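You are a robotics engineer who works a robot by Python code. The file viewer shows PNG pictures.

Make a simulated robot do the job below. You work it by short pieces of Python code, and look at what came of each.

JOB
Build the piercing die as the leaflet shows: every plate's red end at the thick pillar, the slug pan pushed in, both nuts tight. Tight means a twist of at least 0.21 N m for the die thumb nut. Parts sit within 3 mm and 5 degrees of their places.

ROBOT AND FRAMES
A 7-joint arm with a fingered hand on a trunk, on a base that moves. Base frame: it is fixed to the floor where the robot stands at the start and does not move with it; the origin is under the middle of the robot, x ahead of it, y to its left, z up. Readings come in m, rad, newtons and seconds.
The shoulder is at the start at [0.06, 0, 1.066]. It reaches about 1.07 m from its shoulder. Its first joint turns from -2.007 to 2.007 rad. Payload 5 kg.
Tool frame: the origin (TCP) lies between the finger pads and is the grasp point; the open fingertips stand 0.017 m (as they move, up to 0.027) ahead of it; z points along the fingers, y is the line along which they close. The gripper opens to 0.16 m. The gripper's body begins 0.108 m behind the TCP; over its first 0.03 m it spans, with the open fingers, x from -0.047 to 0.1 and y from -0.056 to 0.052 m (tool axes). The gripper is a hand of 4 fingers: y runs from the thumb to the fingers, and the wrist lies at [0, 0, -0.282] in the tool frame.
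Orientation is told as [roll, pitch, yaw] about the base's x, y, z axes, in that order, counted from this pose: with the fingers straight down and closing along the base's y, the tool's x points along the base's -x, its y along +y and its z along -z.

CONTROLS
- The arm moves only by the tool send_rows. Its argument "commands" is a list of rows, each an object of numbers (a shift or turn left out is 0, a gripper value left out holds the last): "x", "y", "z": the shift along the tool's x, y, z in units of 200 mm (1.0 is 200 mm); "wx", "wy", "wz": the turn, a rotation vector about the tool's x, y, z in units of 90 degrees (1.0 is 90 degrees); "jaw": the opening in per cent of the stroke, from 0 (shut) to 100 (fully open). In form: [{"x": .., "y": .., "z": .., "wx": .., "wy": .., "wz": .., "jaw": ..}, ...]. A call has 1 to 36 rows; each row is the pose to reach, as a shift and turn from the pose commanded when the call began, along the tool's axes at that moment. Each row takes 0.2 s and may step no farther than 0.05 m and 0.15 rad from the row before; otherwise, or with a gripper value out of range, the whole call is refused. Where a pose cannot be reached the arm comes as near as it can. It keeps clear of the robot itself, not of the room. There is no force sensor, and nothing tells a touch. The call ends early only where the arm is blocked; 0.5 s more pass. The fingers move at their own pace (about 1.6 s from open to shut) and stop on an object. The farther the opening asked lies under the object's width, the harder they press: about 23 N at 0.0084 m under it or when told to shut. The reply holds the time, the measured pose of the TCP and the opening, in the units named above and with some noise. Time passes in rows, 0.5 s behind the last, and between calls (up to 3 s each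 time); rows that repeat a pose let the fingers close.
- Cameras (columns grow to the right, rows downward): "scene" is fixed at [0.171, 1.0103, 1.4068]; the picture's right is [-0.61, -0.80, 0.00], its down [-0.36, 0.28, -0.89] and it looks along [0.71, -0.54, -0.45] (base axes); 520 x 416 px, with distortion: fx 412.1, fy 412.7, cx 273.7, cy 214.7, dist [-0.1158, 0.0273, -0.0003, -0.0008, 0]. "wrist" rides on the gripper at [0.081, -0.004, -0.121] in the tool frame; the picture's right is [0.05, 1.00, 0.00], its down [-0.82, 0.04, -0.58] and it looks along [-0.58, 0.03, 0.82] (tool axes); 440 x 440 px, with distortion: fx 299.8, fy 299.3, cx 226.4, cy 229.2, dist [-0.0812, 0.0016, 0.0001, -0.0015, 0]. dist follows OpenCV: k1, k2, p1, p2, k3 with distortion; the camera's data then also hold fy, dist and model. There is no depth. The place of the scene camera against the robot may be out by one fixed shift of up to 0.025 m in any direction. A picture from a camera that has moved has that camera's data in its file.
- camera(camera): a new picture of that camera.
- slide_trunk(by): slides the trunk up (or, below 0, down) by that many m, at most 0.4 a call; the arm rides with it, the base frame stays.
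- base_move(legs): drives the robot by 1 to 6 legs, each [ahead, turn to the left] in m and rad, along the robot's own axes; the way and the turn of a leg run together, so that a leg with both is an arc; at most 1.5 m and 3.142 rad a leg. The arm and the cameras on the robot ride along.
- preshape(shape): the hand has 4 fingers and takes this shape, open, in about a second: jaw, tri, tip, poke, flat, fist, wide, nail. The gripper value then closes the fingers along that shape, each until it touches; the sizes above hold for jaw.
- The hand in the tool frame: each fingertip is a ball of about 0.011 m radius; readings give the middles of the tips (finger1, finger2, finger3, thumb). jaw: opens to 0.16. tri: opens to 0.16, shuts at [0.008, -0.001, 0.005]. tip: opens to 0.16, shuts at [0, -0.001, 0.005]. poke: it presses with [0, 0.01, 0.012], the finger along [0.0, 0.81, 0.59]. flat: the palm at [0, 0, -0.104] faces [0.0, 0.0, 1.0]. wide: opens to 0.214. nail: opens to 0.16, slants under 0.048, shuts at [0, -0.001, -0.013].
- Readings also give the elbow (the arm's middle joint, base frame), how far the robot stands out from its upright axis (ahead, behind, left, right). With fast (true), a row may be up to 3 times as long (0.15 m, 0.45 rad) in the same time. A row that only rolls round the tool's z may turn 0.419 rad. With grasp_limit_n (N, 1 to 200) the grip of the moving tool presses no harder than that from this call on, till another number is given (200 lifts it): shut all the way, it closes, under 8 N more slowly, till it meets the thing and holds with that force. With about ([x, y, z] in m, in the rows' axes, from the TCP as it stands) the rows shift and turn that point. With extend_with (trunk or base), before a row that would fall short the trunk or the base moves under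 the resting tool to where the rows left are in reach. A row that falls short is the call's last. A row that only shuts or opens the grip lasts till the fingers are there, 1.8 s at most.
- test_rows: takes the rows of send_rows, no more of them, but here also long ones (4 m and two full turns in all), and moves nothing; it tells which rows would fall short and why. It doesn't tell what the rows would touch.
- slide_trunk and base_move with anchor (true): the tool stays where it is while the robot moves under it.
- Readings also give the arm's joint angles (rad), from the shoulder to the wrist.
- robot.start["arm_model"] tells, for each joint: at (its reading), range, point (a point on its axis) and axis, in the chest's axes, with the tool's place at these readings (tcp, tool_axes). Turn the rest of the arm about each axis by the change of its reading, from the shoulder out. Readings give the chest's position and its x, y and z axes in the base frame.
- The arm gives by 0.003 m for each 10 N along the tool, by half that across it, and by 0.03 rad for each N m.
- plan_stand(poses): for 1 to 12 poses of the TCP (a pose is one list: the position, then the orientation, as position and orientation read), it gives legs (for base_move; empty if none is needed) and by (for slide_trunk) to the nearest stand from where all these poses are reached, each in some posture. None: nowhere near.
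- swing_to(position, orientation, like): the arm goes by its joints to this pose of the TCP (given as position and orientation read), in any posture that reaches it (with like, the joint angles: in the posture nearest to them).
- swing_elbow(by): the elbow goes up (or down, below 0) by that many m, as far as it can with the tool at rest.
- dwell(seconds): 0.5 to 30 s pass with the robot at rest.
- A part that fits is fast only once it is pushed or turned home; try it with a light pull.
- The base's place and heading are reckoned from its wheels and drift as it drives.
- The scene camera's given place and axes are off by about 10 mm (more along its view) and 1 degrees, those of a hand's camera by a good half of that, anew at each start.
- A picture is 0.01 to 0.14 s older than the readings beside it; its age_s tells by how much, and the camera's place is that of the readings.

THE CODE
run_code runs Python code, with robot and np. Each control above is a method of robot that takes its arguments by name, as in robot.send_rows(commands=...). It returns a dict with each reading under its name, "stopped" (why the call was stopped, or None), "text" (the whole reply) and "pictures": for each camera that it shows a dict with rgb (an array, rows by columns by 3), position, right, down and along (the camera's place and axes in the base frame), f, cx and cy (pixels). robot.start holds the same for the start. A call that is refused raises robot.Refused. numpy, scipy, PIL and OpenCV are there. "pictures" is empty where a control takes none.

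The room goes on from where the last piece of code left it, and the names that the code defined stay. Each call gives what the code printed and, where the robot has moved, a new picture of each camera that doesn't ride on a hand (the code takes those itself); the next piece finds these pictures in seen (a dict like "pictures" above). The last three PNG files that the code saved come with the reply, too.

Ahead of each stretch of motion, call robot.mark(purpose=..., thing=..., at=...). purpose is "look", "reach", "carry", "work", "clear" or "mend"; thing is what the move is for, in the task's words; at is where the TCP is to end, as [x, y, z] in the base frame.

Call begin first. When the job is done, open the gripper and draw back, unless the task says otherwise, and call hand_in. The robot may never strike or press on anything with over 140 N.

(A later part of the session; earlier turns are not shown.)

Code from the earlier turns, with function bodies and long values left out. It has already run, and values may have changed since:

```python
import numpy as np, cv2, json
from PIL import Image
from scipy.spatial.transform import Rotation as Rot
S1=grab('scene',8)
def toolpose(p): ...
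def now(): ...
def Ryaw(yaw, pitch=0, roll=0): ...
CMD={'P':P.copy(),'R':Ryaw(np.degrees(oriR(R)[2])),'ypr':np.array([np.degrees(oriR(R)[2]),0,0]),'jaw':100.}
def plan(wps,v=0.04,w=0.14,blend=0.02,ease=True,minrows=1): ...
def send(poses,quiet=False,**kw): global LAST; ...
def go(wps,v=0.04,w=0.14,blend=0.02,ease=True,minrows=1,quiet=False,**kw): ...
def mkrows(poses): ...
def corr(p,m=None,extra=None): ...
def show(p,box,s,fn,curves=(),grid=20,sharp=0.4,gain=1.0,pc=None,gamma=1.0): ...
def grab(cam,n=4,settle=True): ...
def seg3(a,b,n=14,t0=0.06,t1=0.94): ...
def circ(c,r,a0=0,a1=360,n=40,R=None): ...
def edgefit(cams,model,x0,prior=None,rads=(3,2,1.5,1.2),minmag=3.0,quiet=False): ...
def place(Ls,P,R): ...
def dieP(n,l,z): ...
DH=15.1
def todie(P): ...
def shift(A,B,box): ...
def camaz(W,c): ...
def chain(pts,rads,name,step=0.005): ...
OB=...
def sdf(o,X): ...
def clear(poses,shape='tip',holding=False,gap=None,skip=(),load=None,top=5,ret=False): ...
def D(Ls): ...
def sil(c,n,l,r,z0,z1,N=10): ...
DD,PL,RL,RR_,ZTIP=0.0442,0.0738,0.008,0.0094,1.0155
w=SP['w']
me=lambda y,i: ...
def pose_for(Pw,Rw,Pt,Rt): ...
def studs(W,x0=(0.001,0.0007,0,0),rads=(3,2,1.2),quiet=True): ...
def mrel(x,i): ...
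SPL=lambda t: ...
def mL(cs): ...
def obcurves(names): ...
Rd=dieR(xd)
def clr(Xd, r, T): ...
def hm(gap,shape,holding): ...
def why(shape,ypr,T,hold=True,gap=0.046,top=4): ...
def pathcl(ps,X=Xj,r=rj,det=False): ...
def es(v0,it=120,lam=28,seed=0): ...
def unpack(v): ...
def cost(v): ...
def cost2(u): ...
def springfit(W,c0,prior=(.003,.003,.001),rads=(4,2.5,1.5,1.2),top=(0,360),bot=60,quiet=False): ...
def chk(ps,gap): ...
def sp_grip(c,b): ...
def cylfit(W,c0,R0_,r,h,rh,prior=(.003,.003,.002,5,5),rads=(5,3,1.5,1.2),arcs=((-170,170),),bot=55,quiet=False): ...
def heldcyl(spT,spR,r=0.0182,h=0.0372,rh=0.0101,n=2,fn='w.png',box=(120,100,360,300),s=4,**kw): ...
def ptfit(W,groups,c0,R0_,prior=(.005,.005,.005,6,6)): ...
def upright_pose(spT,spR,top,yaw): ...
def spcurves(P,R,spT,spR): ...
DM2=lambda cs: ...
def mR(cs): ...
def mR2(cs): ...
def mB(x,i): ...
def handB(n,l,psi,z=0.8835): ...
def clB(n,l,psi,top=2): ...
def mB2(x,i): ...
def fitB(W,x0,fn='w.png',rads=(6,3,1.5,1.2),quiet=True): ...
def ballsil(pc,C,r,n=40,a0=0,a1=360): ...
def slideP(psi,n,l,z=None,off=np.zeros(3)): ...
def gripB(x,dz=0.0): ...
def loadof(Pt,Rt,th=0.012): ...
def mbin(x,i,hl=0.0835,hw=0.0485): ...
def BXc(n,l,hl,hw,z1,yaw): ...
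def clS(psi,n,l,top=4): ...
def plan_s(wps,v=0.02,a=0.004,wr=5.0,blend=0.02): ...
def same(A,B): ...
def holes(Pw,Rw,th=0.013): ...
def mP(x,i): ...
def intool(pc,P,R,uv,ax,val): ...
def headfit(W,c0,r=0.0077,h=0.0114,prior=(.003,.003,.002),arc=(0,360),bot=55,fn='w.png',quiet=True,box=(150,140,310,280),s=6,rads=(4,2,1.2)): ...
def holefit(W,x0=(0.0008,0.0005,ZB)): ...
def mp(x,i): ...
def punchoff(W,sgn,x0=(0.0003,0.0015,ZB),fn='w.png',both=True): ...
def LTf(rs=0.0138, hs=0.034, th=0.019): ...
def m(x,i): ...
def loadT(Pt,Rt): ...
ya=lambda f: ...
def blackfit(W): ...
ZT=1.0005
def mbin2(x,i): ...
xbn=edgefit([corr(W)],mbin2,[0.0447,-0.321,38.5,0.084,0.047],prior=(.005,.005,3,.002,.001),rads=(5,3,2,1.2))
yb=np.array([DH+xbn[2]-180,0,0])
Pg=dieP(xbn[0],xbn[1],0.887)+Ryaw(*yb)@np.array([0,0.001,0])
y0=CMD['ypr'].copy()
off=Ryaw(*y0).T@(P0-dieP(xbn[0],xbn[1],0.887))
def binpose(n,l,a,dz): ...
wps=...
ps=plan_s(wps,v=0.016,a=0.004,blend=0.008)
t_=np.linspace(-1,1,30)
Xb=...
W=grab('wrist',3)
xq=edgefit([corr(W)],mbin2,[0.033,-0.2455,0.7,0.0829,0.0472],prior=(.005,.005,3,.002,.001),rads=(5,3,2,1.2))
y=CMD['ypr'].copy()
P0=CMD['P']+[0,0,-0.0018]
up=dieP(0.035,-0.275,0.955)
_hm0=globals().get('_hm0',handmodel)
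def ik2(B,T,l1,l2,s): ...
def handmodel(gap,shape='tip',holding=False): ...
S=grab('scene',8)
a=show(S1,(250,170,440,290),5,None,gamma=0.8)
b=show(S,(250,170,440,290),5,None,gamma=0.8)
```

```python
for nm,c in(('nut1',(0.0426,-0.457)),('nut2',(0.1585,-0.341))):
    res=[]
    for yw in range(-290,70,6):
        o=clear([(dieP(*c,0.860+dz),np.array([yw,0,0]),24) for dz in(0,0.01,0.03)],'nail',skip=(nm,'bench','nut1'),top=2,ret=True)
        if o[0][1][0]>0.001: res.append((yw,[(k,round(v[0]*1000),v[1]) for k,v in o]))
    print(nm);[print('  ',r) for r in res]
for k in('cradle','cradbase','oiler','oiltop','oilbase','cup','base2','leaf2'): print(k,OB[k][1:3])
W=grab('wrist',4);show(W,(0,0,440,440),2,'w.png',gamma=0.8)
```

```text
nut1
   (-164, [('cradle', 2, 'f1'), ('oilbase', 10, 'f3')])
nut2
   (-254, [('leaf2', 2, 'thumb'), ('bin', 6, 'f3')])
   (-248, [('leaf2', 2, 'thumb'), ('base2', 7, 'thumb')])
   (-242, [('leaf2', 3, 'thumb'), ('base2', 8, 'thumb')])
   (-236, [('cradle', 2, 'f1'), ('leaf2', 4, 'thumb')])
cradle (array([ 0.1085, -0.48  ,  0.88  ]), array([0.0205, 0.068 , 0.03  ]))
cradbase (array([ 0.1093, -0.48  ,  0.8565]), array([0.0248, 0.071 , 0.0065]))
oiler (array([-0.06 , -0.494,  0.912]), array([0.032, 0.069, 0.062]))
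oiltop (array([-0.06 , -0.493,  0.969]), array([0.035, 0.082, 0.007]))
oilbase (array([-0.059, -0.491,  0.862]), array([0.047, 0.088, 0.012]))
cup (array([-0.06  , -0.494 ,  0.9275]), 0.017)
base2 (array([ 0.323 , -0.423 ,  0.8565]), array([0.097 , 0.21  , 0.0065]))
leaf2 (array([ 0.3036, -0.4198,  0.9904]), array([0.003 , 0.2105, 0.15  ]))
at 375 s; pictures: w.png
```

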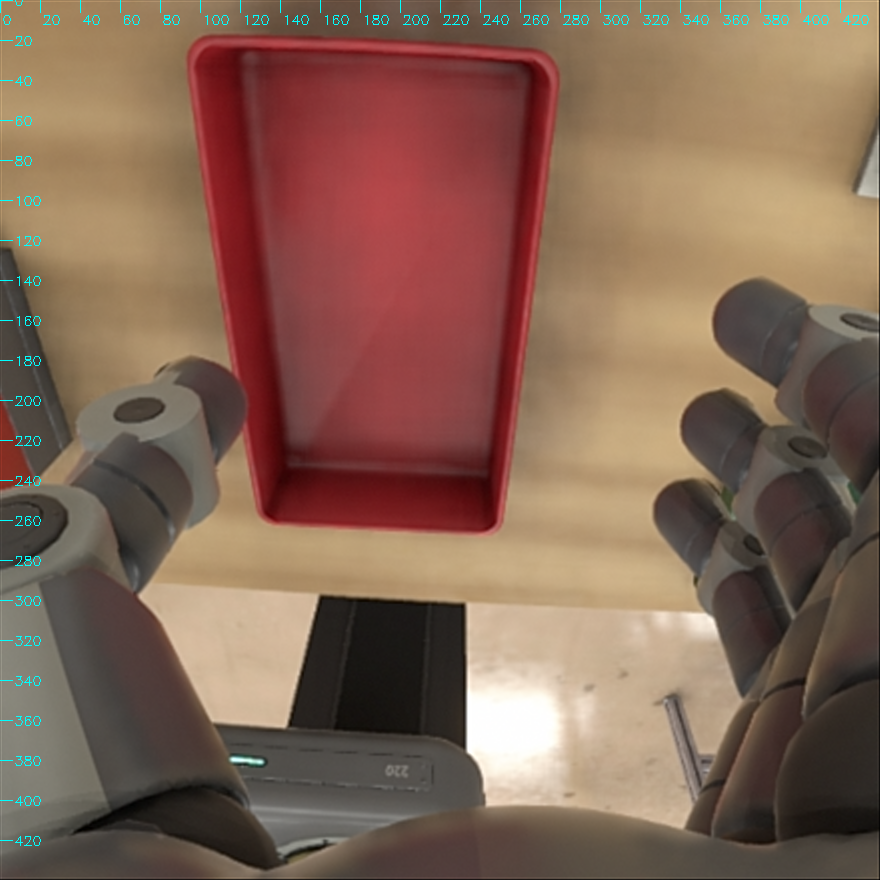

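```python
YN=np.array([-167.0,0,1.5])
hv=dieP(0.0426,-0.457,0.897)+Ryaw(*YN)@np.array([0,0.001,0])
sv=CMD['jaw'];CMD['jaw']=100
ps=plan([(dieP(0.043,-0.43,0.955),YN,25),(hv+[0,0,0.02],YN,25),(hv,YN,25)],v=0.028,w=0.139,blend=0.025)
CMD['jaw']=sv
ps=[(p,y,float(max(25,100-75*(i+1)/3))) for i,(p,y,j) in enumerate(ps)]
clear(ps,'nail',top=5);clear([(hv-[0,0,0.037],YN,25)],'nail',skip=('nut1','bench'),top=4)
t=robot.test_rows(commands=mkrows(ps))['text'];print(t)
if t.startswith('every'):
    robot.mark(purpose='reach',thing='thumb nut',at=dieP(0.0426,-0.457,0.860).tolist())
    r=robot.preshape(shape='nail');LAST=r;CMD['jaw']=100
    send(ps,grasp_limit_n=10)
    W=grab('wrist',6);WN1=W;show(W,(0,0,440,440),2.4,'w.png',obcurves(['cradbase','oilbase']),gamma=0.8)
    S=grab('scene',12);show(S,(320,150,440,250),8,'s.png',gamma=0.7)
```

```text
clear: [('oiltop', 17, 'f3', 6), ('oiler', 20, 'f3', 7), ('cradle', 23, 'f1', 8), ('nut1', 26, 'f2', 8), ('oilbase', 33, 'f3', 8)] rows 9
clear: [('oilbase', 5, 'f3', 0), ('cradle', 7, 'f1', 0), ('oiltop', 18, 'palm', 0), ('oiler', 20, 'f3', 0)] rows 1
every row is in reach
fingertips at the last pose, as now bent (base frame): [[0.907, 0.11, 0.893], [0.877, 0.103, 0.893], [0.848, 0.096, 0.892], [0.846, 0.237, 0.891]]
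t 378.3 cmd [0.8608 0.1699 0.897 ] [-167.     0.     1.5] | err mm [ 0.3  0.5 -1.2] rot mrad [1.8 3.  0.4] gap 0.0469
   q [0.644, 0.461, 0.307, 1.581, -0.545, 1.316, 0.935] tips [[0.0297, 0.1236, -0.0147], [0.0004, 0.0307, -0.0116], [-0.0303, 0.1238, -0.014], [0.0002, -0.034, -0.0095]] read-cam [ 2.8 -2.   0.4]
at 378 s; pictures: scene, w.png, s.png
```

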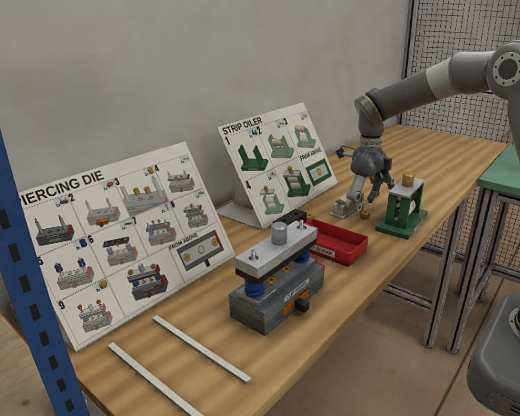

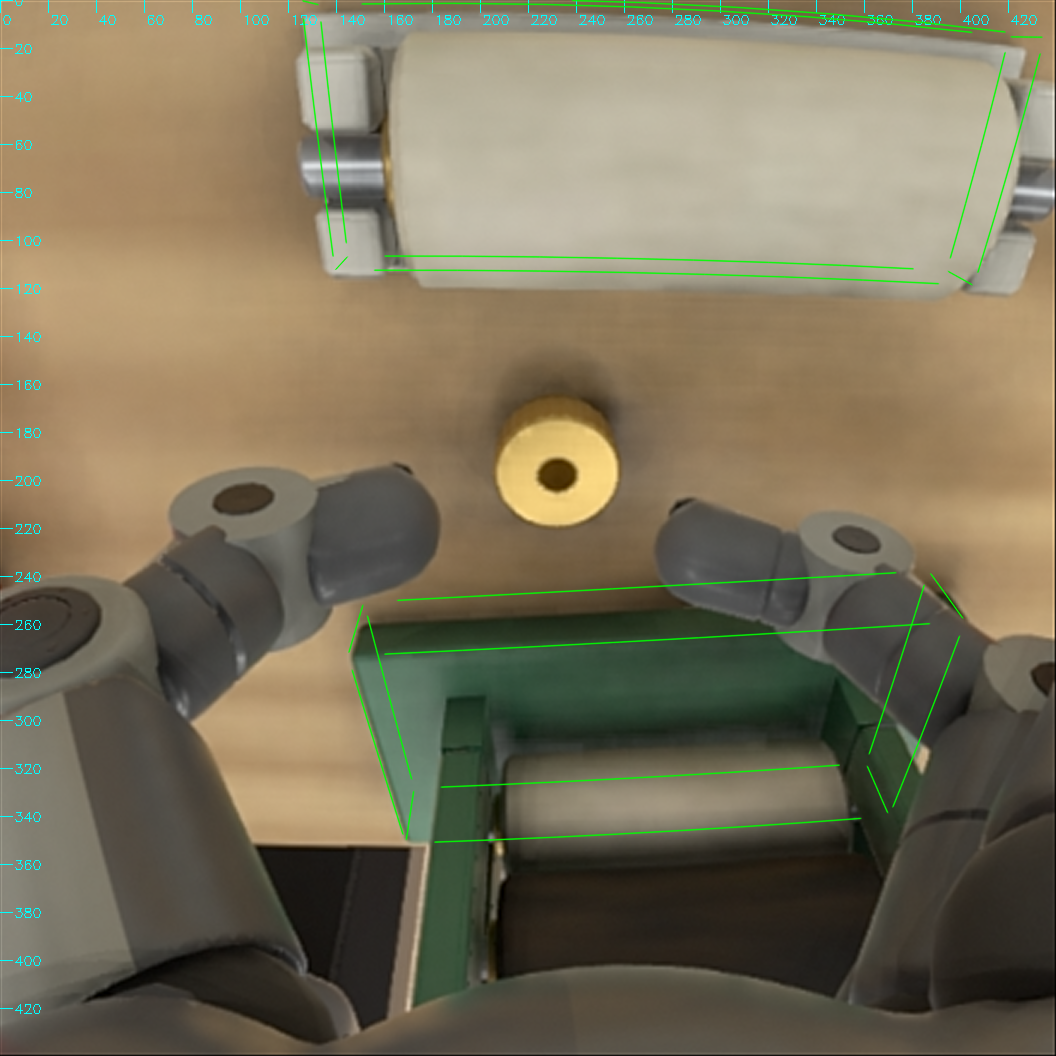

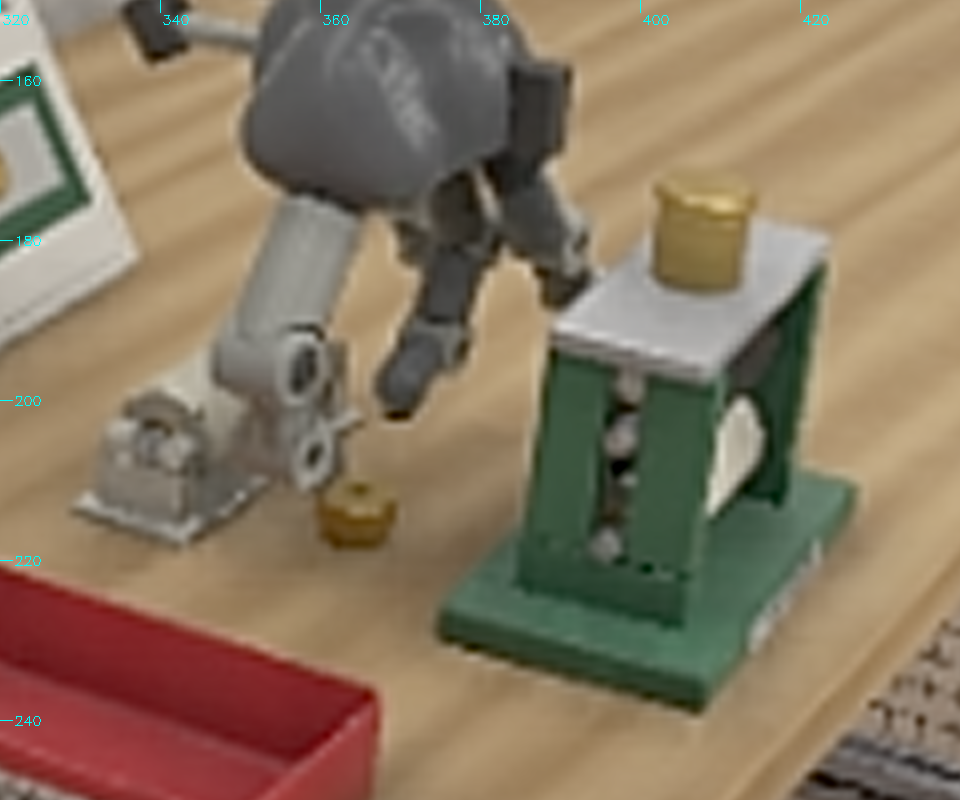

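```python
def nutfit(W,c0,r=None,rh=None,prior=(.004,.004,.0005),arcs=((0,360),),fn='w.png',box=(150,140,320,290),s=6,rads=(5,3,1.5,1.2),bot=50,quiet=True,R0=None):
    pc=corr(W);az=camaz(W,c0);r=RN if r is None else r;rh=RH if rh is None else rh
    def m(x,i):
        c=c0+x[:3];Ls=[circ(c,r,az+a,az+b,30) for a,b in arcs]+[circ(c,rh,n=20)]
        if bot: Ls.append(circ(c-[0,0,HK],r,az-bot,az+bot,14))
        return Ls
    x=edgefit([pc],m,np.zeros(3),prior=prior,rads=rads,quiet=quiet)
    P,R=toolpose(W);c=c0+x
    print('nut',np.round(todie(c),4),'in tool',np.round(R.T@(c-P),4))
    if fn: show(W,box,s,fn,m(x,0),gamma=0.9)
    return c
pc=corr(WN1);c0=dieP(0.0426,-0.457,0.876);az=camaz(WN1,c0)
def m(x,i): 
    c=c0+[x[0],x[1],0];return [circ(c,x[2],n=40),circ(c,x[3],n=20),circ(c-[0,0,x[4]],x[2],az-50,az+50,14)]
x=edgefit([pc],m,[0,0,0.015,0.0047,0.011],prior=(.004,.004,.002,.001,.004),rads=(5,3,1.5,1.2))
RN,RH,HK=x[2:5]
c=nutfit(WN1,c0)
```

```text
fit [-0.001  -0.0009  0.0141  0.0046  0.0125] sd [0.     0.     0.     0.     0.0002]
  med res px [(40, 0.01), (20, 0.04), (14, 0.02)]
nut [ 0.0414 -0.4576  0.876 ] in tool [-0.0016 -0.0004  0.0198]
at 378 s; pictures: w.png
```

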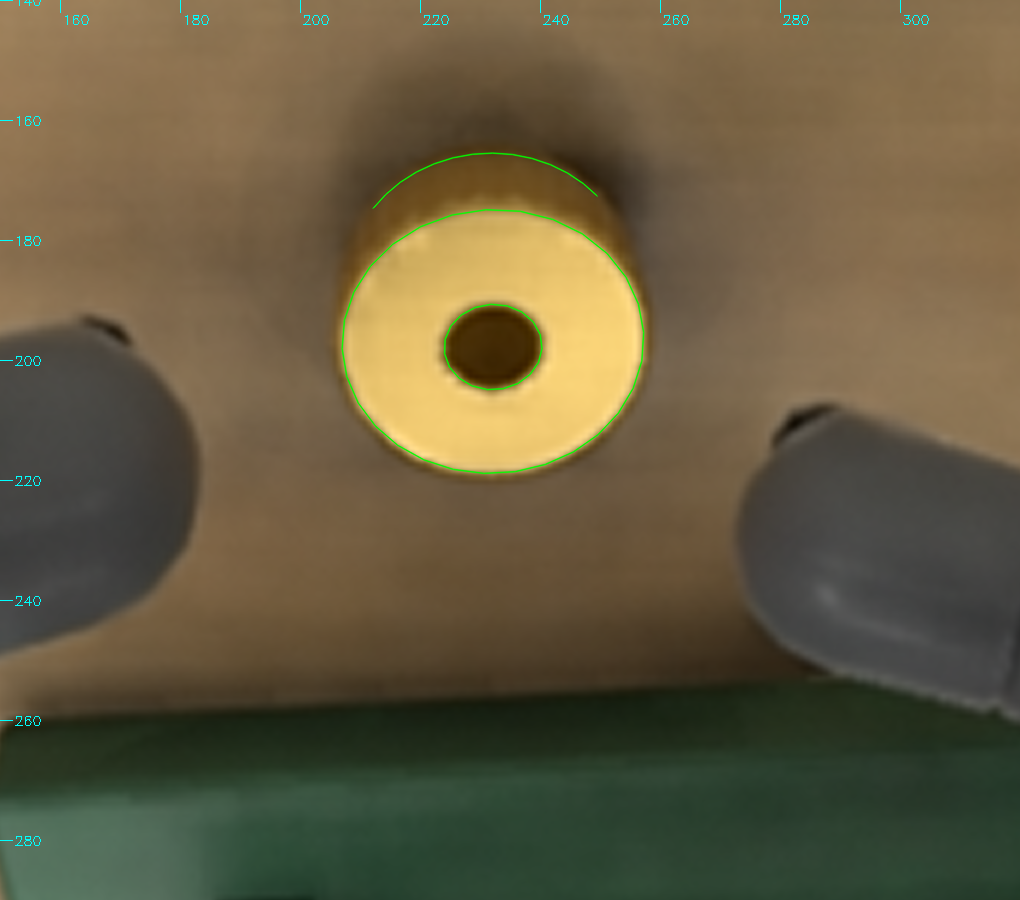

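```python
P,R=now();YN=np.array([-167.6,0,1.0])
tg=CMD['P']+R@np.array([-0.0013,0.0005,0])+[0,0,-0.031]
go([(tg,YN,25)],v=0.010)
W=grab('wrist',4)
# depth from the two views
pcs=[corr(WN1),corr(W)];az=camaz(W,c)
def m(x,i):
    cc=c+x[:3]+(0 if i==0 else np.r_[x[5],x[6],0]);return [circ(cc,x[3],n=40),circ(cc,x[4],n=20)]
x=edgefit(pcs,m,[0,0,0,RN,RH,0,0],prior=(.004,.004,.004,.002,.001,.0006,.0006),rads=(5,3,1.5,1.2))
RN,RH=x[3:5];c=nutfit(W,c+x[:3],prior=(.004,.004,.0002))
```

```text
t 379.8 cmd [0.8597 0.1691 0.866 ] [-167.6    0.     1. ] | err mm [ 0.9  1.4 -1.7] rot mrad [ 0.7 -0.8 -0.8] gap 0.0395
   q [0.641, 0.487, 0.298, 1.627, -0.517, 1.227, 0.979] tips [[0.0298, 0.122, -0.0134], [0.0004, 0.0307, -0.0116], [-0.0296, 0.1216, -0.0132], [0.0004, -0.0326, -0.0143]] read-cam [ 1.7 -1.6  0.4]
fit [ 0.0001  0.      0.0001  0.014   0.0046  0.0007 -0.0007] sd [0.0008 0.0003 0.0014 0.0002 0.0001 0.0002 0.0001]
  med res px [(40, 0.0), (20, 0.05), (39, -0.01), (20, 0.02)]
nut [ 0.042  -0.4585  0.8763] in tool [-0.0004  0.0014 -0.0119]
at 380 s; pictures: scene, w.png
```

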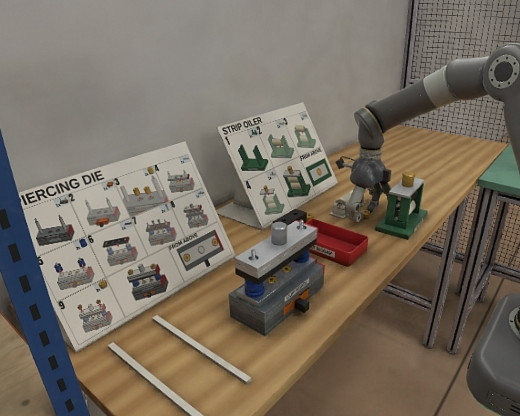

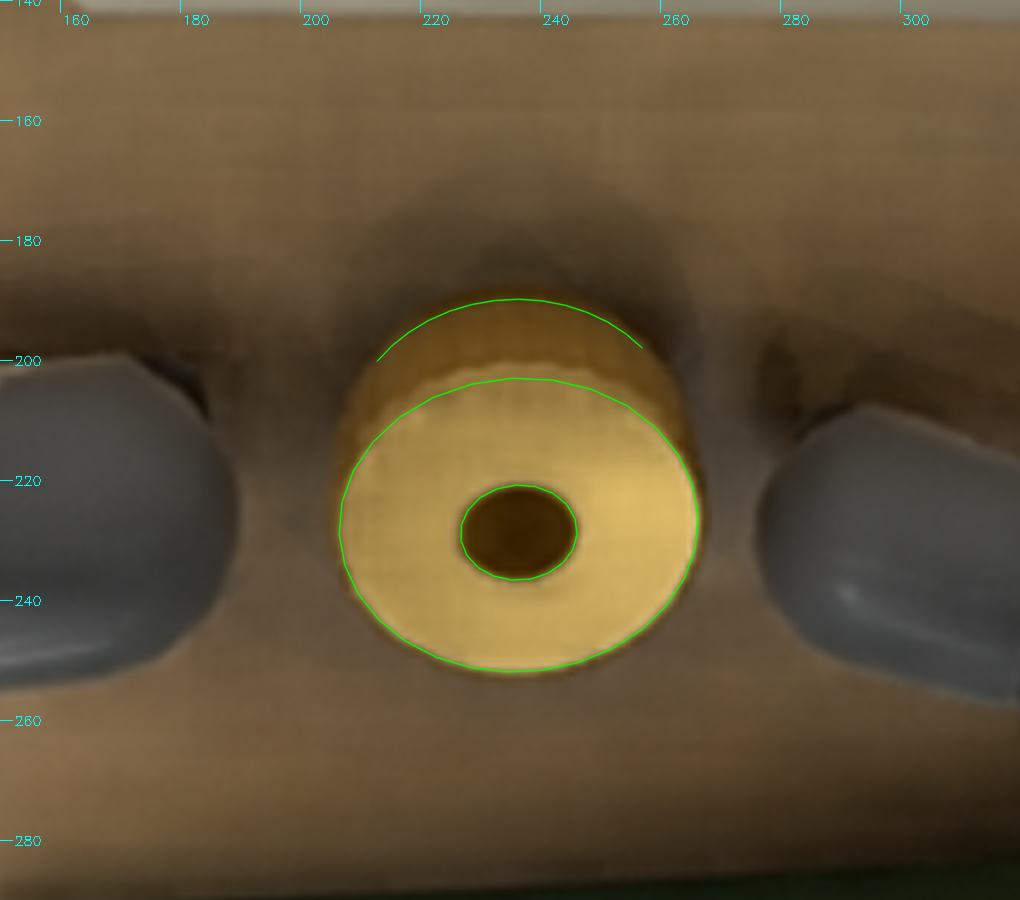

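```python
P,R=now();y=CMD['ypr'].copy()
t1=CMD['P']+R@np.array([-0.0001,0.0018,0])+[0,0,-0.002];t2=t1+[0,0,-0.003]
send([(t1,y,25.0),(t2,y,25.0),(t2,y,0),(t2,y,0)],grasp_limit_n=10)
W=grab('wrist',4);c=nutfit(W,c,prior=(.004,.004,.001),arcs=((-60,60),(120,240)))
S=grab('scene',12);show(S,(320,150,440,250),8,'s.png',gamma=0.7)
```

```text
t 382.1 cmd [0.8599 0.1673 0.8611] [-167.6    0.     1. ] | err mm [ 1.2 -1.4  1.1] rot mrad [-13.5  -8.1  -0.1] gap 0.0242
   q [0.637, 0.487, 0.293, 1.634, -0.525, 1.211, 0.99] tips [[0.0287, 0.1078, -0.0022], [0.0001, 0.021, -0.0123], [-0.0299, 0.1091, -0.0037], [-0.0005, -0.0274, -0.0135]] read-cam [ 1.3 -0.9  1.8]
nut [ 0.0427 -0.4601  0.879 ] in tool [ 0.0008 -0.0013 -0.0168]
at 382 s; pictures: scene, w.png, s.png
```

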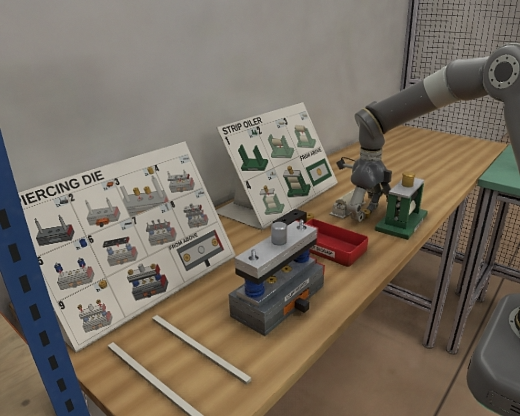

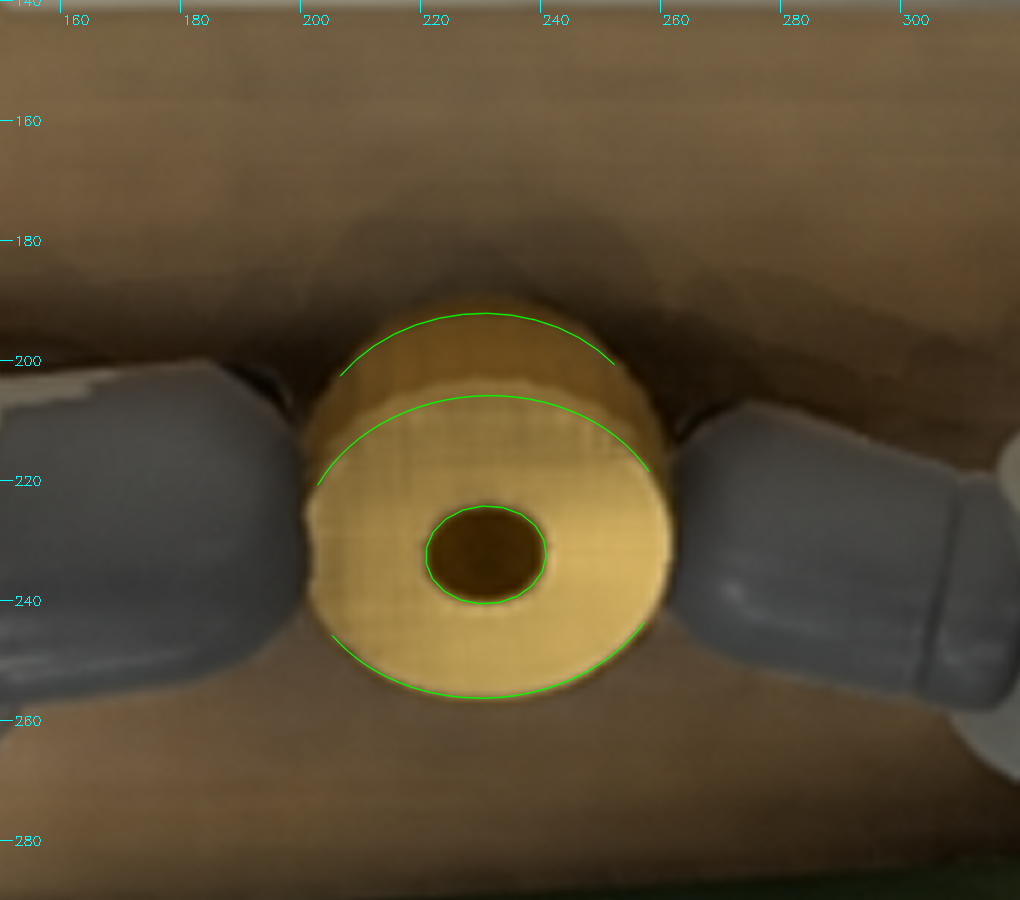

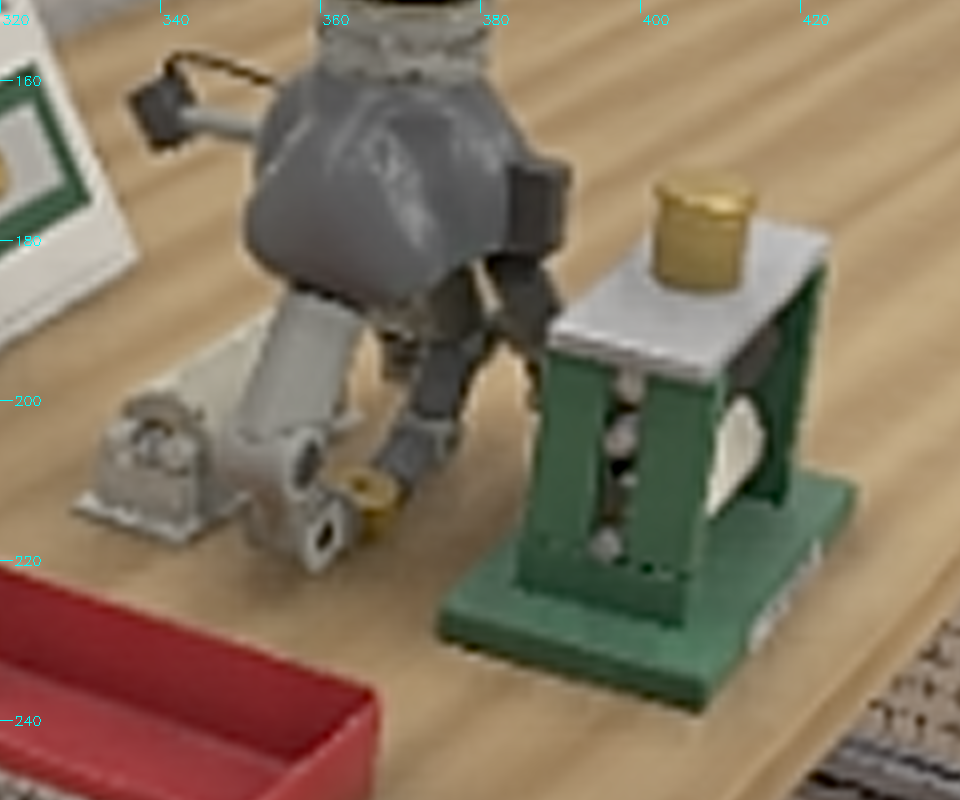

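```python
robot.mark(purpose='carry',thing='thumb nut',at=dieP(0,-PL,1.012).tolist())
P0=CMD['P'].copy();y=CMD['ypr'].copy()
r=send([(P0+[0,0,d],y,0) for d in(0.003,0.009,0.017,0.025,0.031)])
def heldnut(W,ct,Rn=None,fn='w.png',prior=(.003,.003,.002,6,6),box=(160,160,310,290),s=6,quiet=False,extra=()):
    P,R=toolpose(W);pc=corr(W);c0=P+R@ct;az=camaz(W,c0);R0=Rot.from_euler('z',az,degrees=True).as_matrix()
    def m(x,i):
        Ro=R0@Rot.from_euler('xy',x[3:5],degrees=True).as_matrix();c=c0+x[:3]
        return [circ(c,RN+0.0006,-55,55,20,Ro),circ(c,RN,120,240,20,Ro),circ(c,RH,0,360,24,Ro),circ(c-Ro[:,2]*HK,RN+0.0008,-50,50,16,Ro)]
    x=edgefit([pc],m,np.zeros(5),prior=prior,rads=(4,2,1.5,1.2),quiet=True)
    Ro=R0@Rot.from_euler('xy',x[3:5],degrees=True).as_matrix();c=c0+x[:3]
    if not quiet: print('nut top',np.round(todie(c),4),'in tool',np.round(R.T@(c-P),4),'axis in tool deg',np.round(np.degrees(R.T@Ro[:,2])[:2],1),'axis die deg',np.round(np.degrees(Ro[:,2]@Rd)[:2],1))
    if fn: show(W,box,s,fn,m(x,0)+list(extra),gamma=0.9)
    return c,Ro,R.T@(c-P)
cb,Rb_,ctb=heldnut(W,np.array([0.0008,-0.0013,-0.0158]),fn=None)
W=grab('wrist',4);cn,Rn,ct=heldnut(W,ctb)
S=grab('scene',12);show(S,(320,150,440,250),8,'s.png',gamma=0.7)
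```

```text
t 383.7 cmd [0.8599 0.1673 0.8921] [-167.6    0.     1. ] | err mm [-0.6 -0.8 -0.6] rot mrad [ 0.4 -2.3 -1.2] gap 0.0242
   q [0.668, 0.464, 0.328, 1.595, -0.543, 1.299, 0.949] tips [[0.0301, 0.1058, 0.0004], [0.0001, 0.021, -0.0123], [-0.0303, 0.0956, 0.0058], [-0.0005, -0.0274, -0.0135]] read-cam [ 2.3 -0.1  0.8]
nut top [ 0.0417 -0.4602  0.8771] in tool [-0.0001 -0.0012 -0.0149] axis in tool deg [4.7 0.4] axis die deg [4.5 1.3]
nut top [ 0.041  -0.4594  0.9077] in tool [ 0.0007 -0.0013 -0.0163] axis in tool deg [3.1 0.6] axis die deg [3.  0.2]
at 384 s; pictures: scene, w.png, s.png
```

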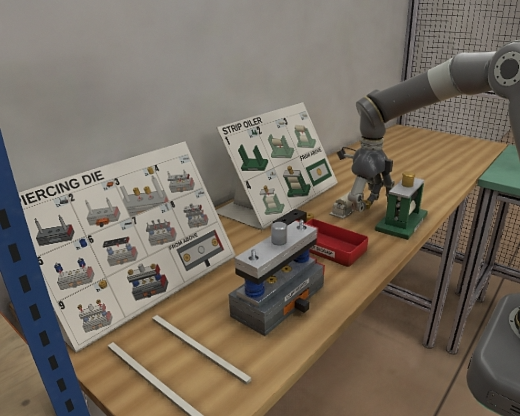

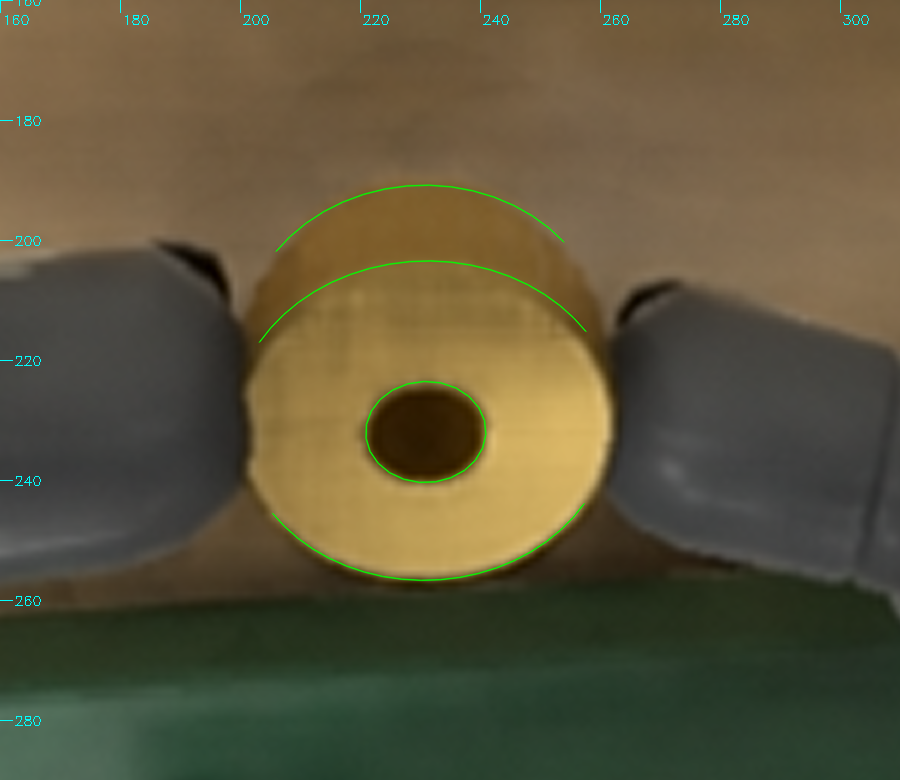

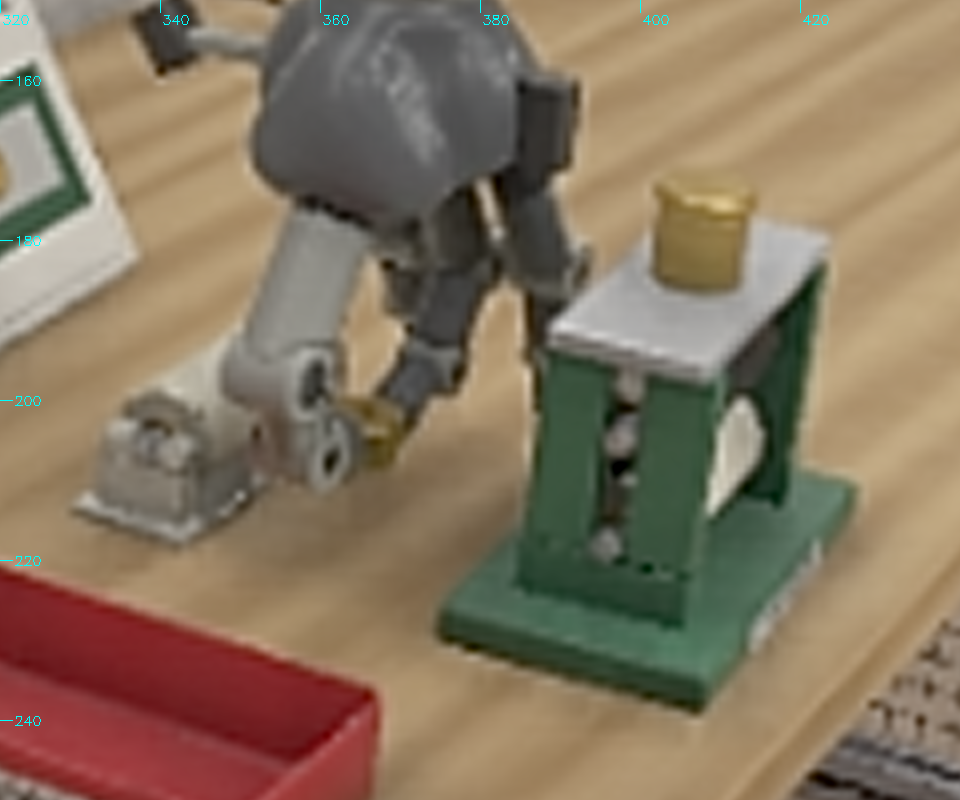

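```python
ct=np.array([0.0005,-0.0013,-0.0160]);CB=np.array([0.0004,-0.0009,0.0])   # nut's bottom centre in the tool
YS=np.array([-36.0,0.2,1.6])
hv=dieP(0.0005,-PL+0.0008,1.040)-Ryaw(*YS)@CB
y0=CMD['ypr'].copy();ya=lambda f: y0+(YS-y0)*f
wps=[(dieP(0.046,-0.445,0.99),ya(0.0),None),(dieP(0.045,-0.36,1.05),ya(0.3),None),(dieP(0.004,-0.10,1.068),ya(0.97),None),(hv,YS,None)]
ps=plan_s(wps,v=0.032,a=0.007,wr=4.3,blend=0.035)
clear(ps,'nail',holding=True,gap=0.029,skip=('nut1',),top=6)
t=robot.test_rows(commands=mkrows(ps))['text'];print(t)
o=clear(ps,'nail',holding=True,gap=0.029,skip=('nut1',),top=1,ret=True)
if t.startswith('every') and o[0][1][0]>0.010:
    send(ps)
    W=grab('wrist',6);WS1=W;cn,Rn,ct_=heldnut(W,ct,box=(100,40,340,290),s=4,extra=D([circ([0.0005,-PL+0.0008,ZT],0.0102),circ([0.0005,-PL+0.0008,ZTIP],0.003)]))
    S=grab('scene',12);show(S,(250,170,350,260),9,'s.png',gamma=0.7)
```

```text
clear: [('cradle', 10, 'f1c', 0), ('oilbase', 14, 'f3c', 0), ('oiltop', 16, 'f3', 2), ('oiler', 18, 'f3', 0), ('bench', 24, 'f1c', 0), ('cradbase', 25, 'f1c', 0)] rows 24
every row is in reach
fingertips at the last pose, as now bent (base frame): [[0.76, 0.634, 1.043], [0.734, 0.547, 1.053], [0.802, 0.59, 1.038], [0.706, 0.508, 1.054]]
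at 384 s; pictures: scene
```

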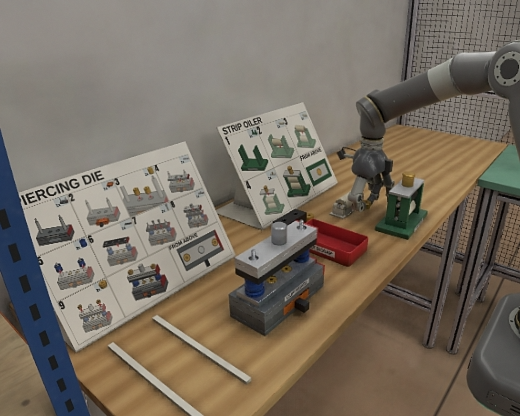

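```python
send(ps)
W=grab('wrist',6);WS1=W;cn,Rn,ct_=heldnut(W,ct,box=(100,40,340,290),s=4,extra=D([circ([0.0005,-PL+0.0008,ZT],0.0102),circ([0.0005,-PL+0.0008,ZTIP],0.003)]))
S=grab('scene',12);show(S,(250,170,350,260),9,'s.png',gamma=0.7)
```

```text
t 388.9 cmd [0.7208 0.5311 1.04  ] [-36.    0.2   1.6] | err mm [ 1.3  0.2 -0.1] rot mrad [-3.8 -0.2 -3.1] gap 0.0242
   q [0.396, 0.215, 0.817, 1.611, -0.642, 1.625, -0.738] tips [[0.0301, 0.1058, 0.0004], [0.0001, 0.021, -0.0123], [-0.0303, 0.0956, 0.0058], [-0.0005, -0.0274, -0.0135]] read-cam [-1.  -2.6  1.8]
nut top [ 0.0008 -0.0732  1.0562] in tool [ 0.0009 -0.0014 -0.0163] axis in tool deg [3.2 1. ] axis die deg [-2.5  2.5]
at 389 s; pictures: scene, w.png, s.png
```

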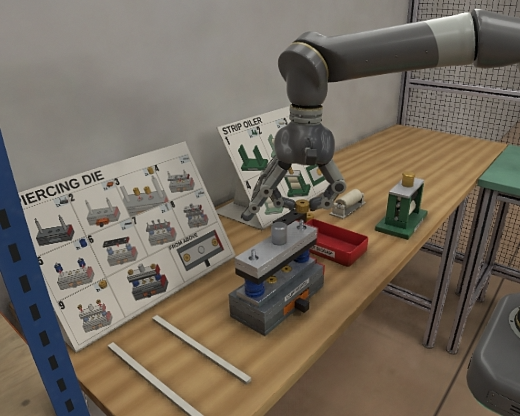

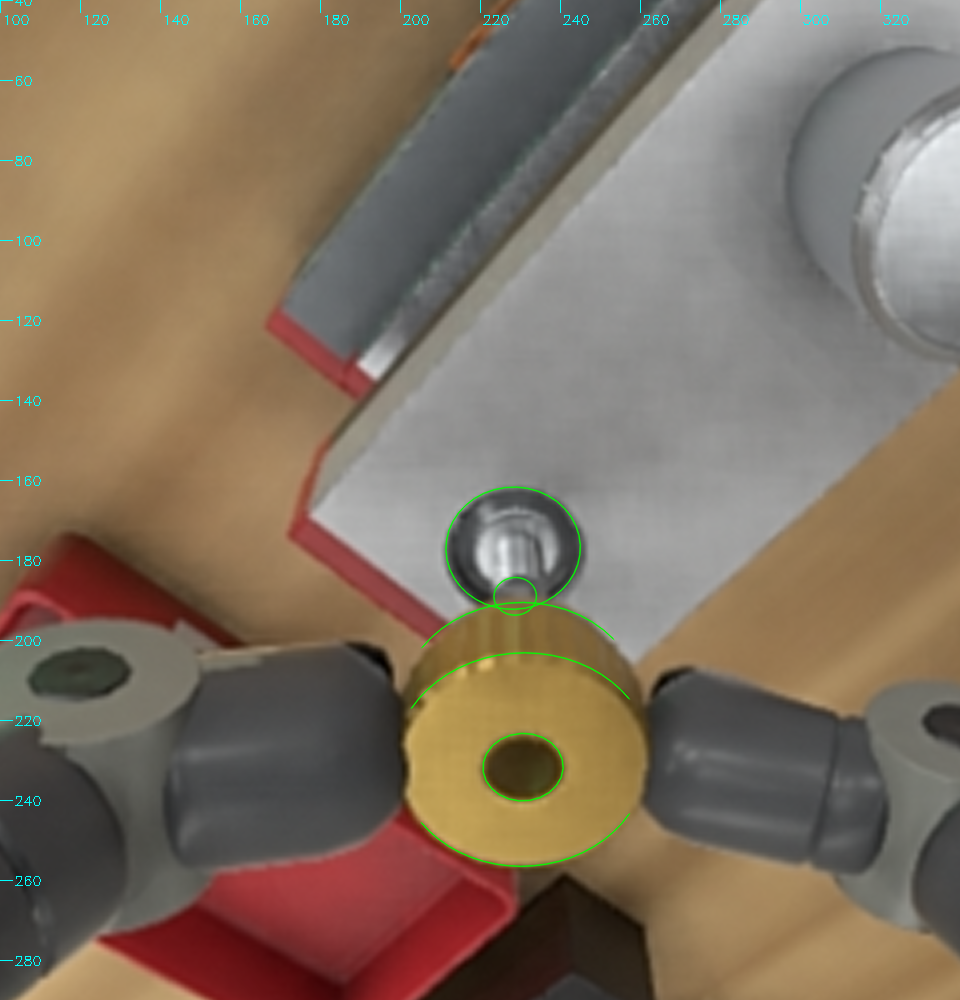

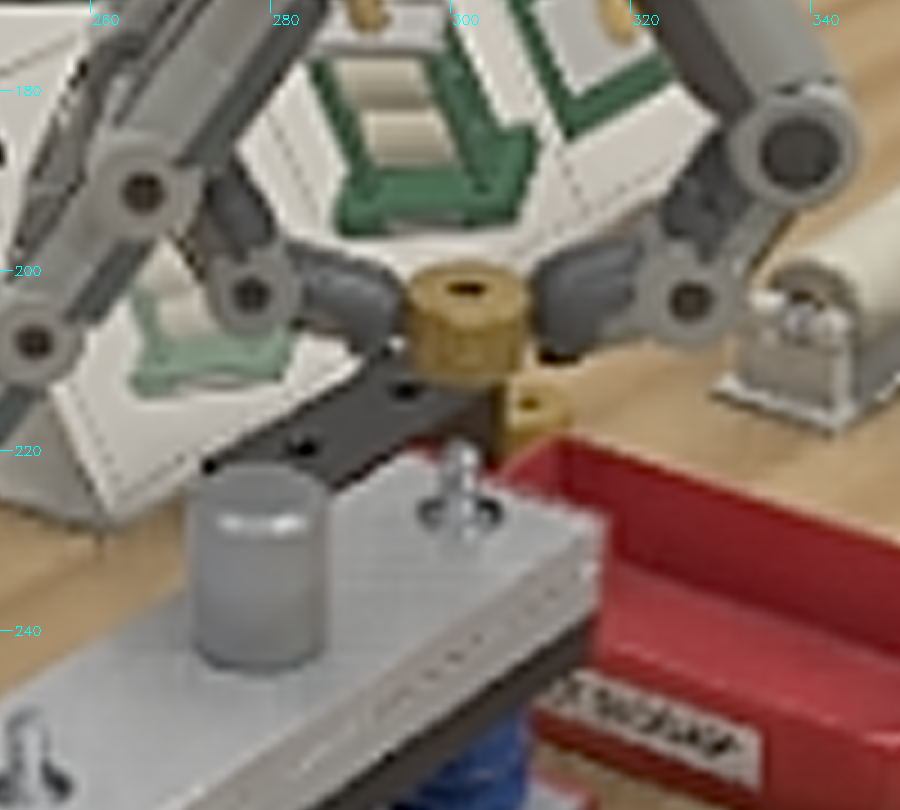

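```python
def topmodel(x,sgn,hole=False,dz=0):
    # x: n,l of the plate centre, yaw, z
    e=0.0938 if sgn>0 else 0.0972
    if sgn<0: Ls=[seg3([-w,-0.088,0],[-w,-0.01,0],18),seg3([-w+0.003,-e,0],[-w+0.016,-e,0],6),seg3([w,-0.06,0],[w,-0.02,0],10)]
    else: Ls=[seg3([-w,0.09,0],[-w,0.01,0],18),seg3([-w+0.003,e,0],[-w+0.016,e,0],6),seg3([w,0.06,0],[w,0.02,0],10)]
    if hole: Ls.append(circ([0,sgn*0.0735,0],0.0102 if sgn<0 else 0.0088,0,360,30))
    return place(Ls,dieP(x[0],x[1],x[3]),Rd@Rot.from_euler('z',x[2],degrees=True).as_matrix())
pc=corr(WS1);az=camaz(WS1,dieP(0,-PL,ZT))
x=edgefit([pc],lambda x,i:topmodel(x,-1,True),[0.0005,0.0008,0,ZT],prior=(.003,.003,1,.002),rads=(3,2,1.2))
def ms(y,i): return D(sil(pc,y[0],y[1],0.004,1.001,1.009,8)+[circ([y[0],y[1],0.9965],0.0067,az-DH-100,az-DH+100,20)])
y=edgefit([pc],ms,[0.0005,-PL+0.0008],prior=(.002,.002),rads=(2,1.5,1.2))
print('plate hole',x[0],x[1]-0.0735,'stud',y)
P,R=toolpose(WS1);print('nut bottom',todie(P+R@CB))
show(WS1,(150,60,340,230),6,'w.png',topmodel(x,-1,True)+ms(y,0),gamma=0.9)
```

```text
fit [ 0.0015  0.0007 -0.6702  1.0013] sd [0.0001 0.0001 0.117  0.0003]
  med res px [(18, -0.11), None, (10, -0.1), (27, -0.1)]
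fit [ 0.0005 -0.0722] sd [0.0002 0.0002]
  med res px [(8, -0.03), (7, 0.1), (7, 0.52)]
plate hole 0.0014658094117229574 -0.07280613359633496 stud [ 0.0005 -0.0722]
nut bottom [ 0.0019 -0.0731  1.0399]
at 389 s; pictures: w.png
```

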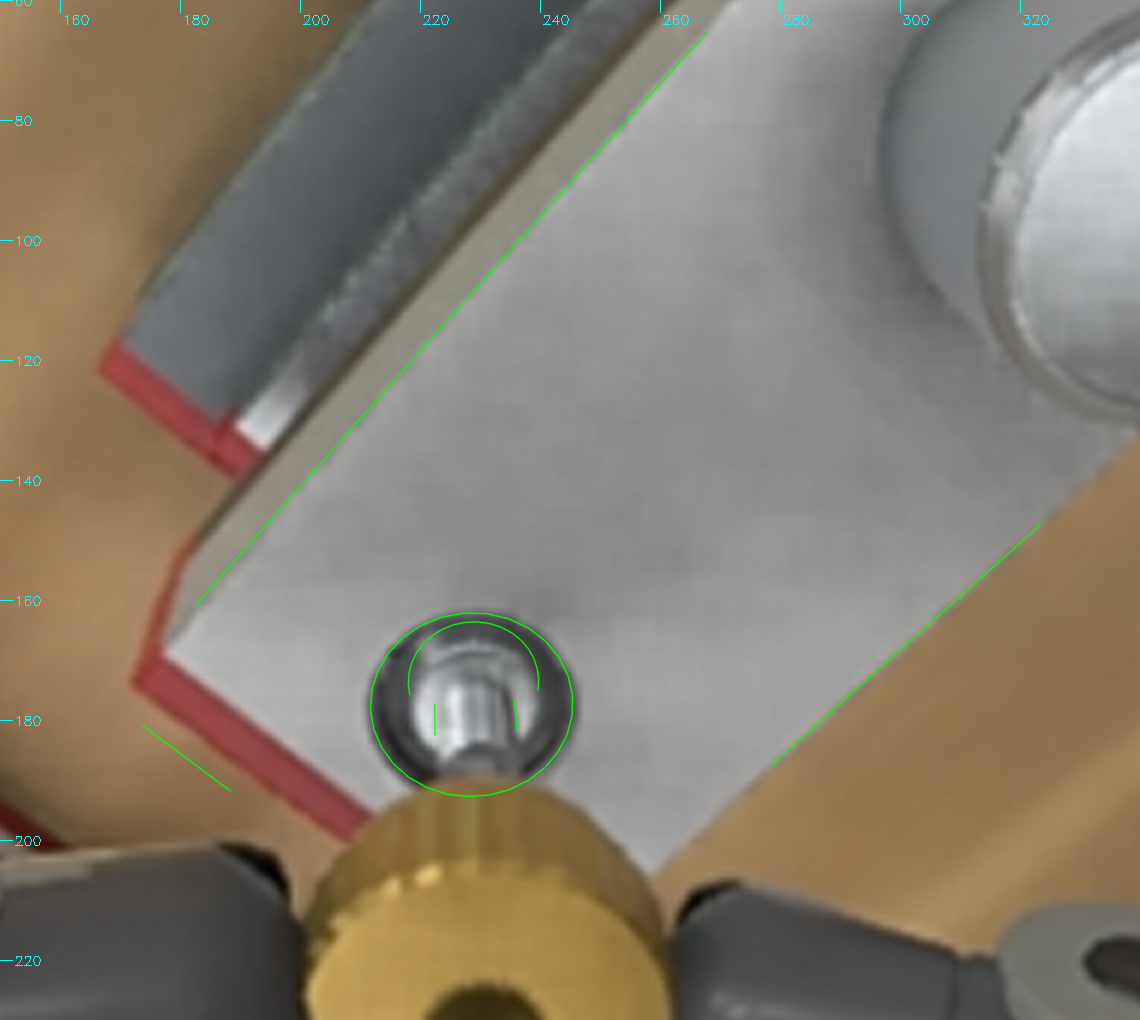

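```python
def topmodel(x,sgn,hole=False):
    e=0.0938
    if sgn<0: Ls=[seg3([-w,-0.088,0],[-w,-0.02,0],18),seg3([-w+0.003,-e,0],[-w+0.014,-e,0],6),seg3([w,-0.055,0],[w,-0.025,0],10)]
    else: Ls=[seg3([-w,0.088,0],[-w,0.02,0],18),seg3([-w+0.003,e,0],[-w+0.014,e,0],6),seg3([w,0.055,0],[w,0.025,0],10)]
    if hole: Ls.append(circ([0,sgn*0.0735,0],0.0102 if sgn<0 else 0.0088,0,360,30))
    return place(Ls,dieP(x[0],x[1],x[3]),Rd@Rot.from_euler('z',x[2],degrees=True).as_matrix())
def studrel(W,sgn,x0=(0.001,0.0008,-0.6,1.001),hole=False):
    x=edgefit([corr(W)],lambda x,i:topmodel(x,sgn,hole),x0,prior=(.003,.003,0.3,.0003),rads=(4,2,1.2),quiet=True)
    c=np.r_[x[:2]+Rot.from_euler('z',x[2],degrees=True).apply([0,sgn*0.0735,0])[:2]]
    return c,x
c_ref,x_ref=studrel(WS1,-1);c_h,_=studrel(WS1,-1,hole=True);print(c_ref,c_h,x_ref)
SOFF=np.array([0.0008,-0.0725])-c_ref;print(SOFF)
go([(CMD['P']+Rd@np.array([0.0001,0.0006,-0.0212]),None,None)],v=0.009)
W=grab('wrist',5);cn,Rn,ct_=heldnut(W,ct,fn=None);c_,x_=studrel(W,-1)
print('stud - nut',c_+SOFF-todie(cn)[:2],x_)
show(W,(130,60,350,280),5,'w.png',topmodel(x_,-1),gamma=0.9)
S=grab('scene',12);show(S,(275,195,330,240),16,'s.png',gamma=0.7)
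```

```text
[ 0.0011 -0.0734] [ 0.0007 -0.0733] [ 0.0012  0.0001 -0.0425  1.0011]
[-0.0003  0.0009]
t 389.9 cmd [0.7207 0.5317 1.0188] [-36.    0.2   1.6] | err mm [ 1.1 -1.5 -0.4] rot mrad [-3.5  0.6 -4.5] gap 0.0242
   q [0.394, 0.223, 0.812, 1.656, -0.623, 1.557, -0.705] tips [[0.0301, 0.1058, 0.0004], [0.0001, 0.021, -0.0123], [-0.0303, 0.0956, 0.0058], [-0.0005, -0.0274, -0.0135]] read-cam [0.2 0.4 0. ]
nut top [-0.0003 -0.0737  1.0358] in tool [ 0.0016 -0.0014 -0.0174] axis in tool deg [2.1 1.5] axis die deg [-1.4  1.9]
stud - nut [-0.0005  0.0029] [ 0.0005  0.0017 -0.7049  1.0018]
at 390 s; pictures: scene, w.png, s.png
```

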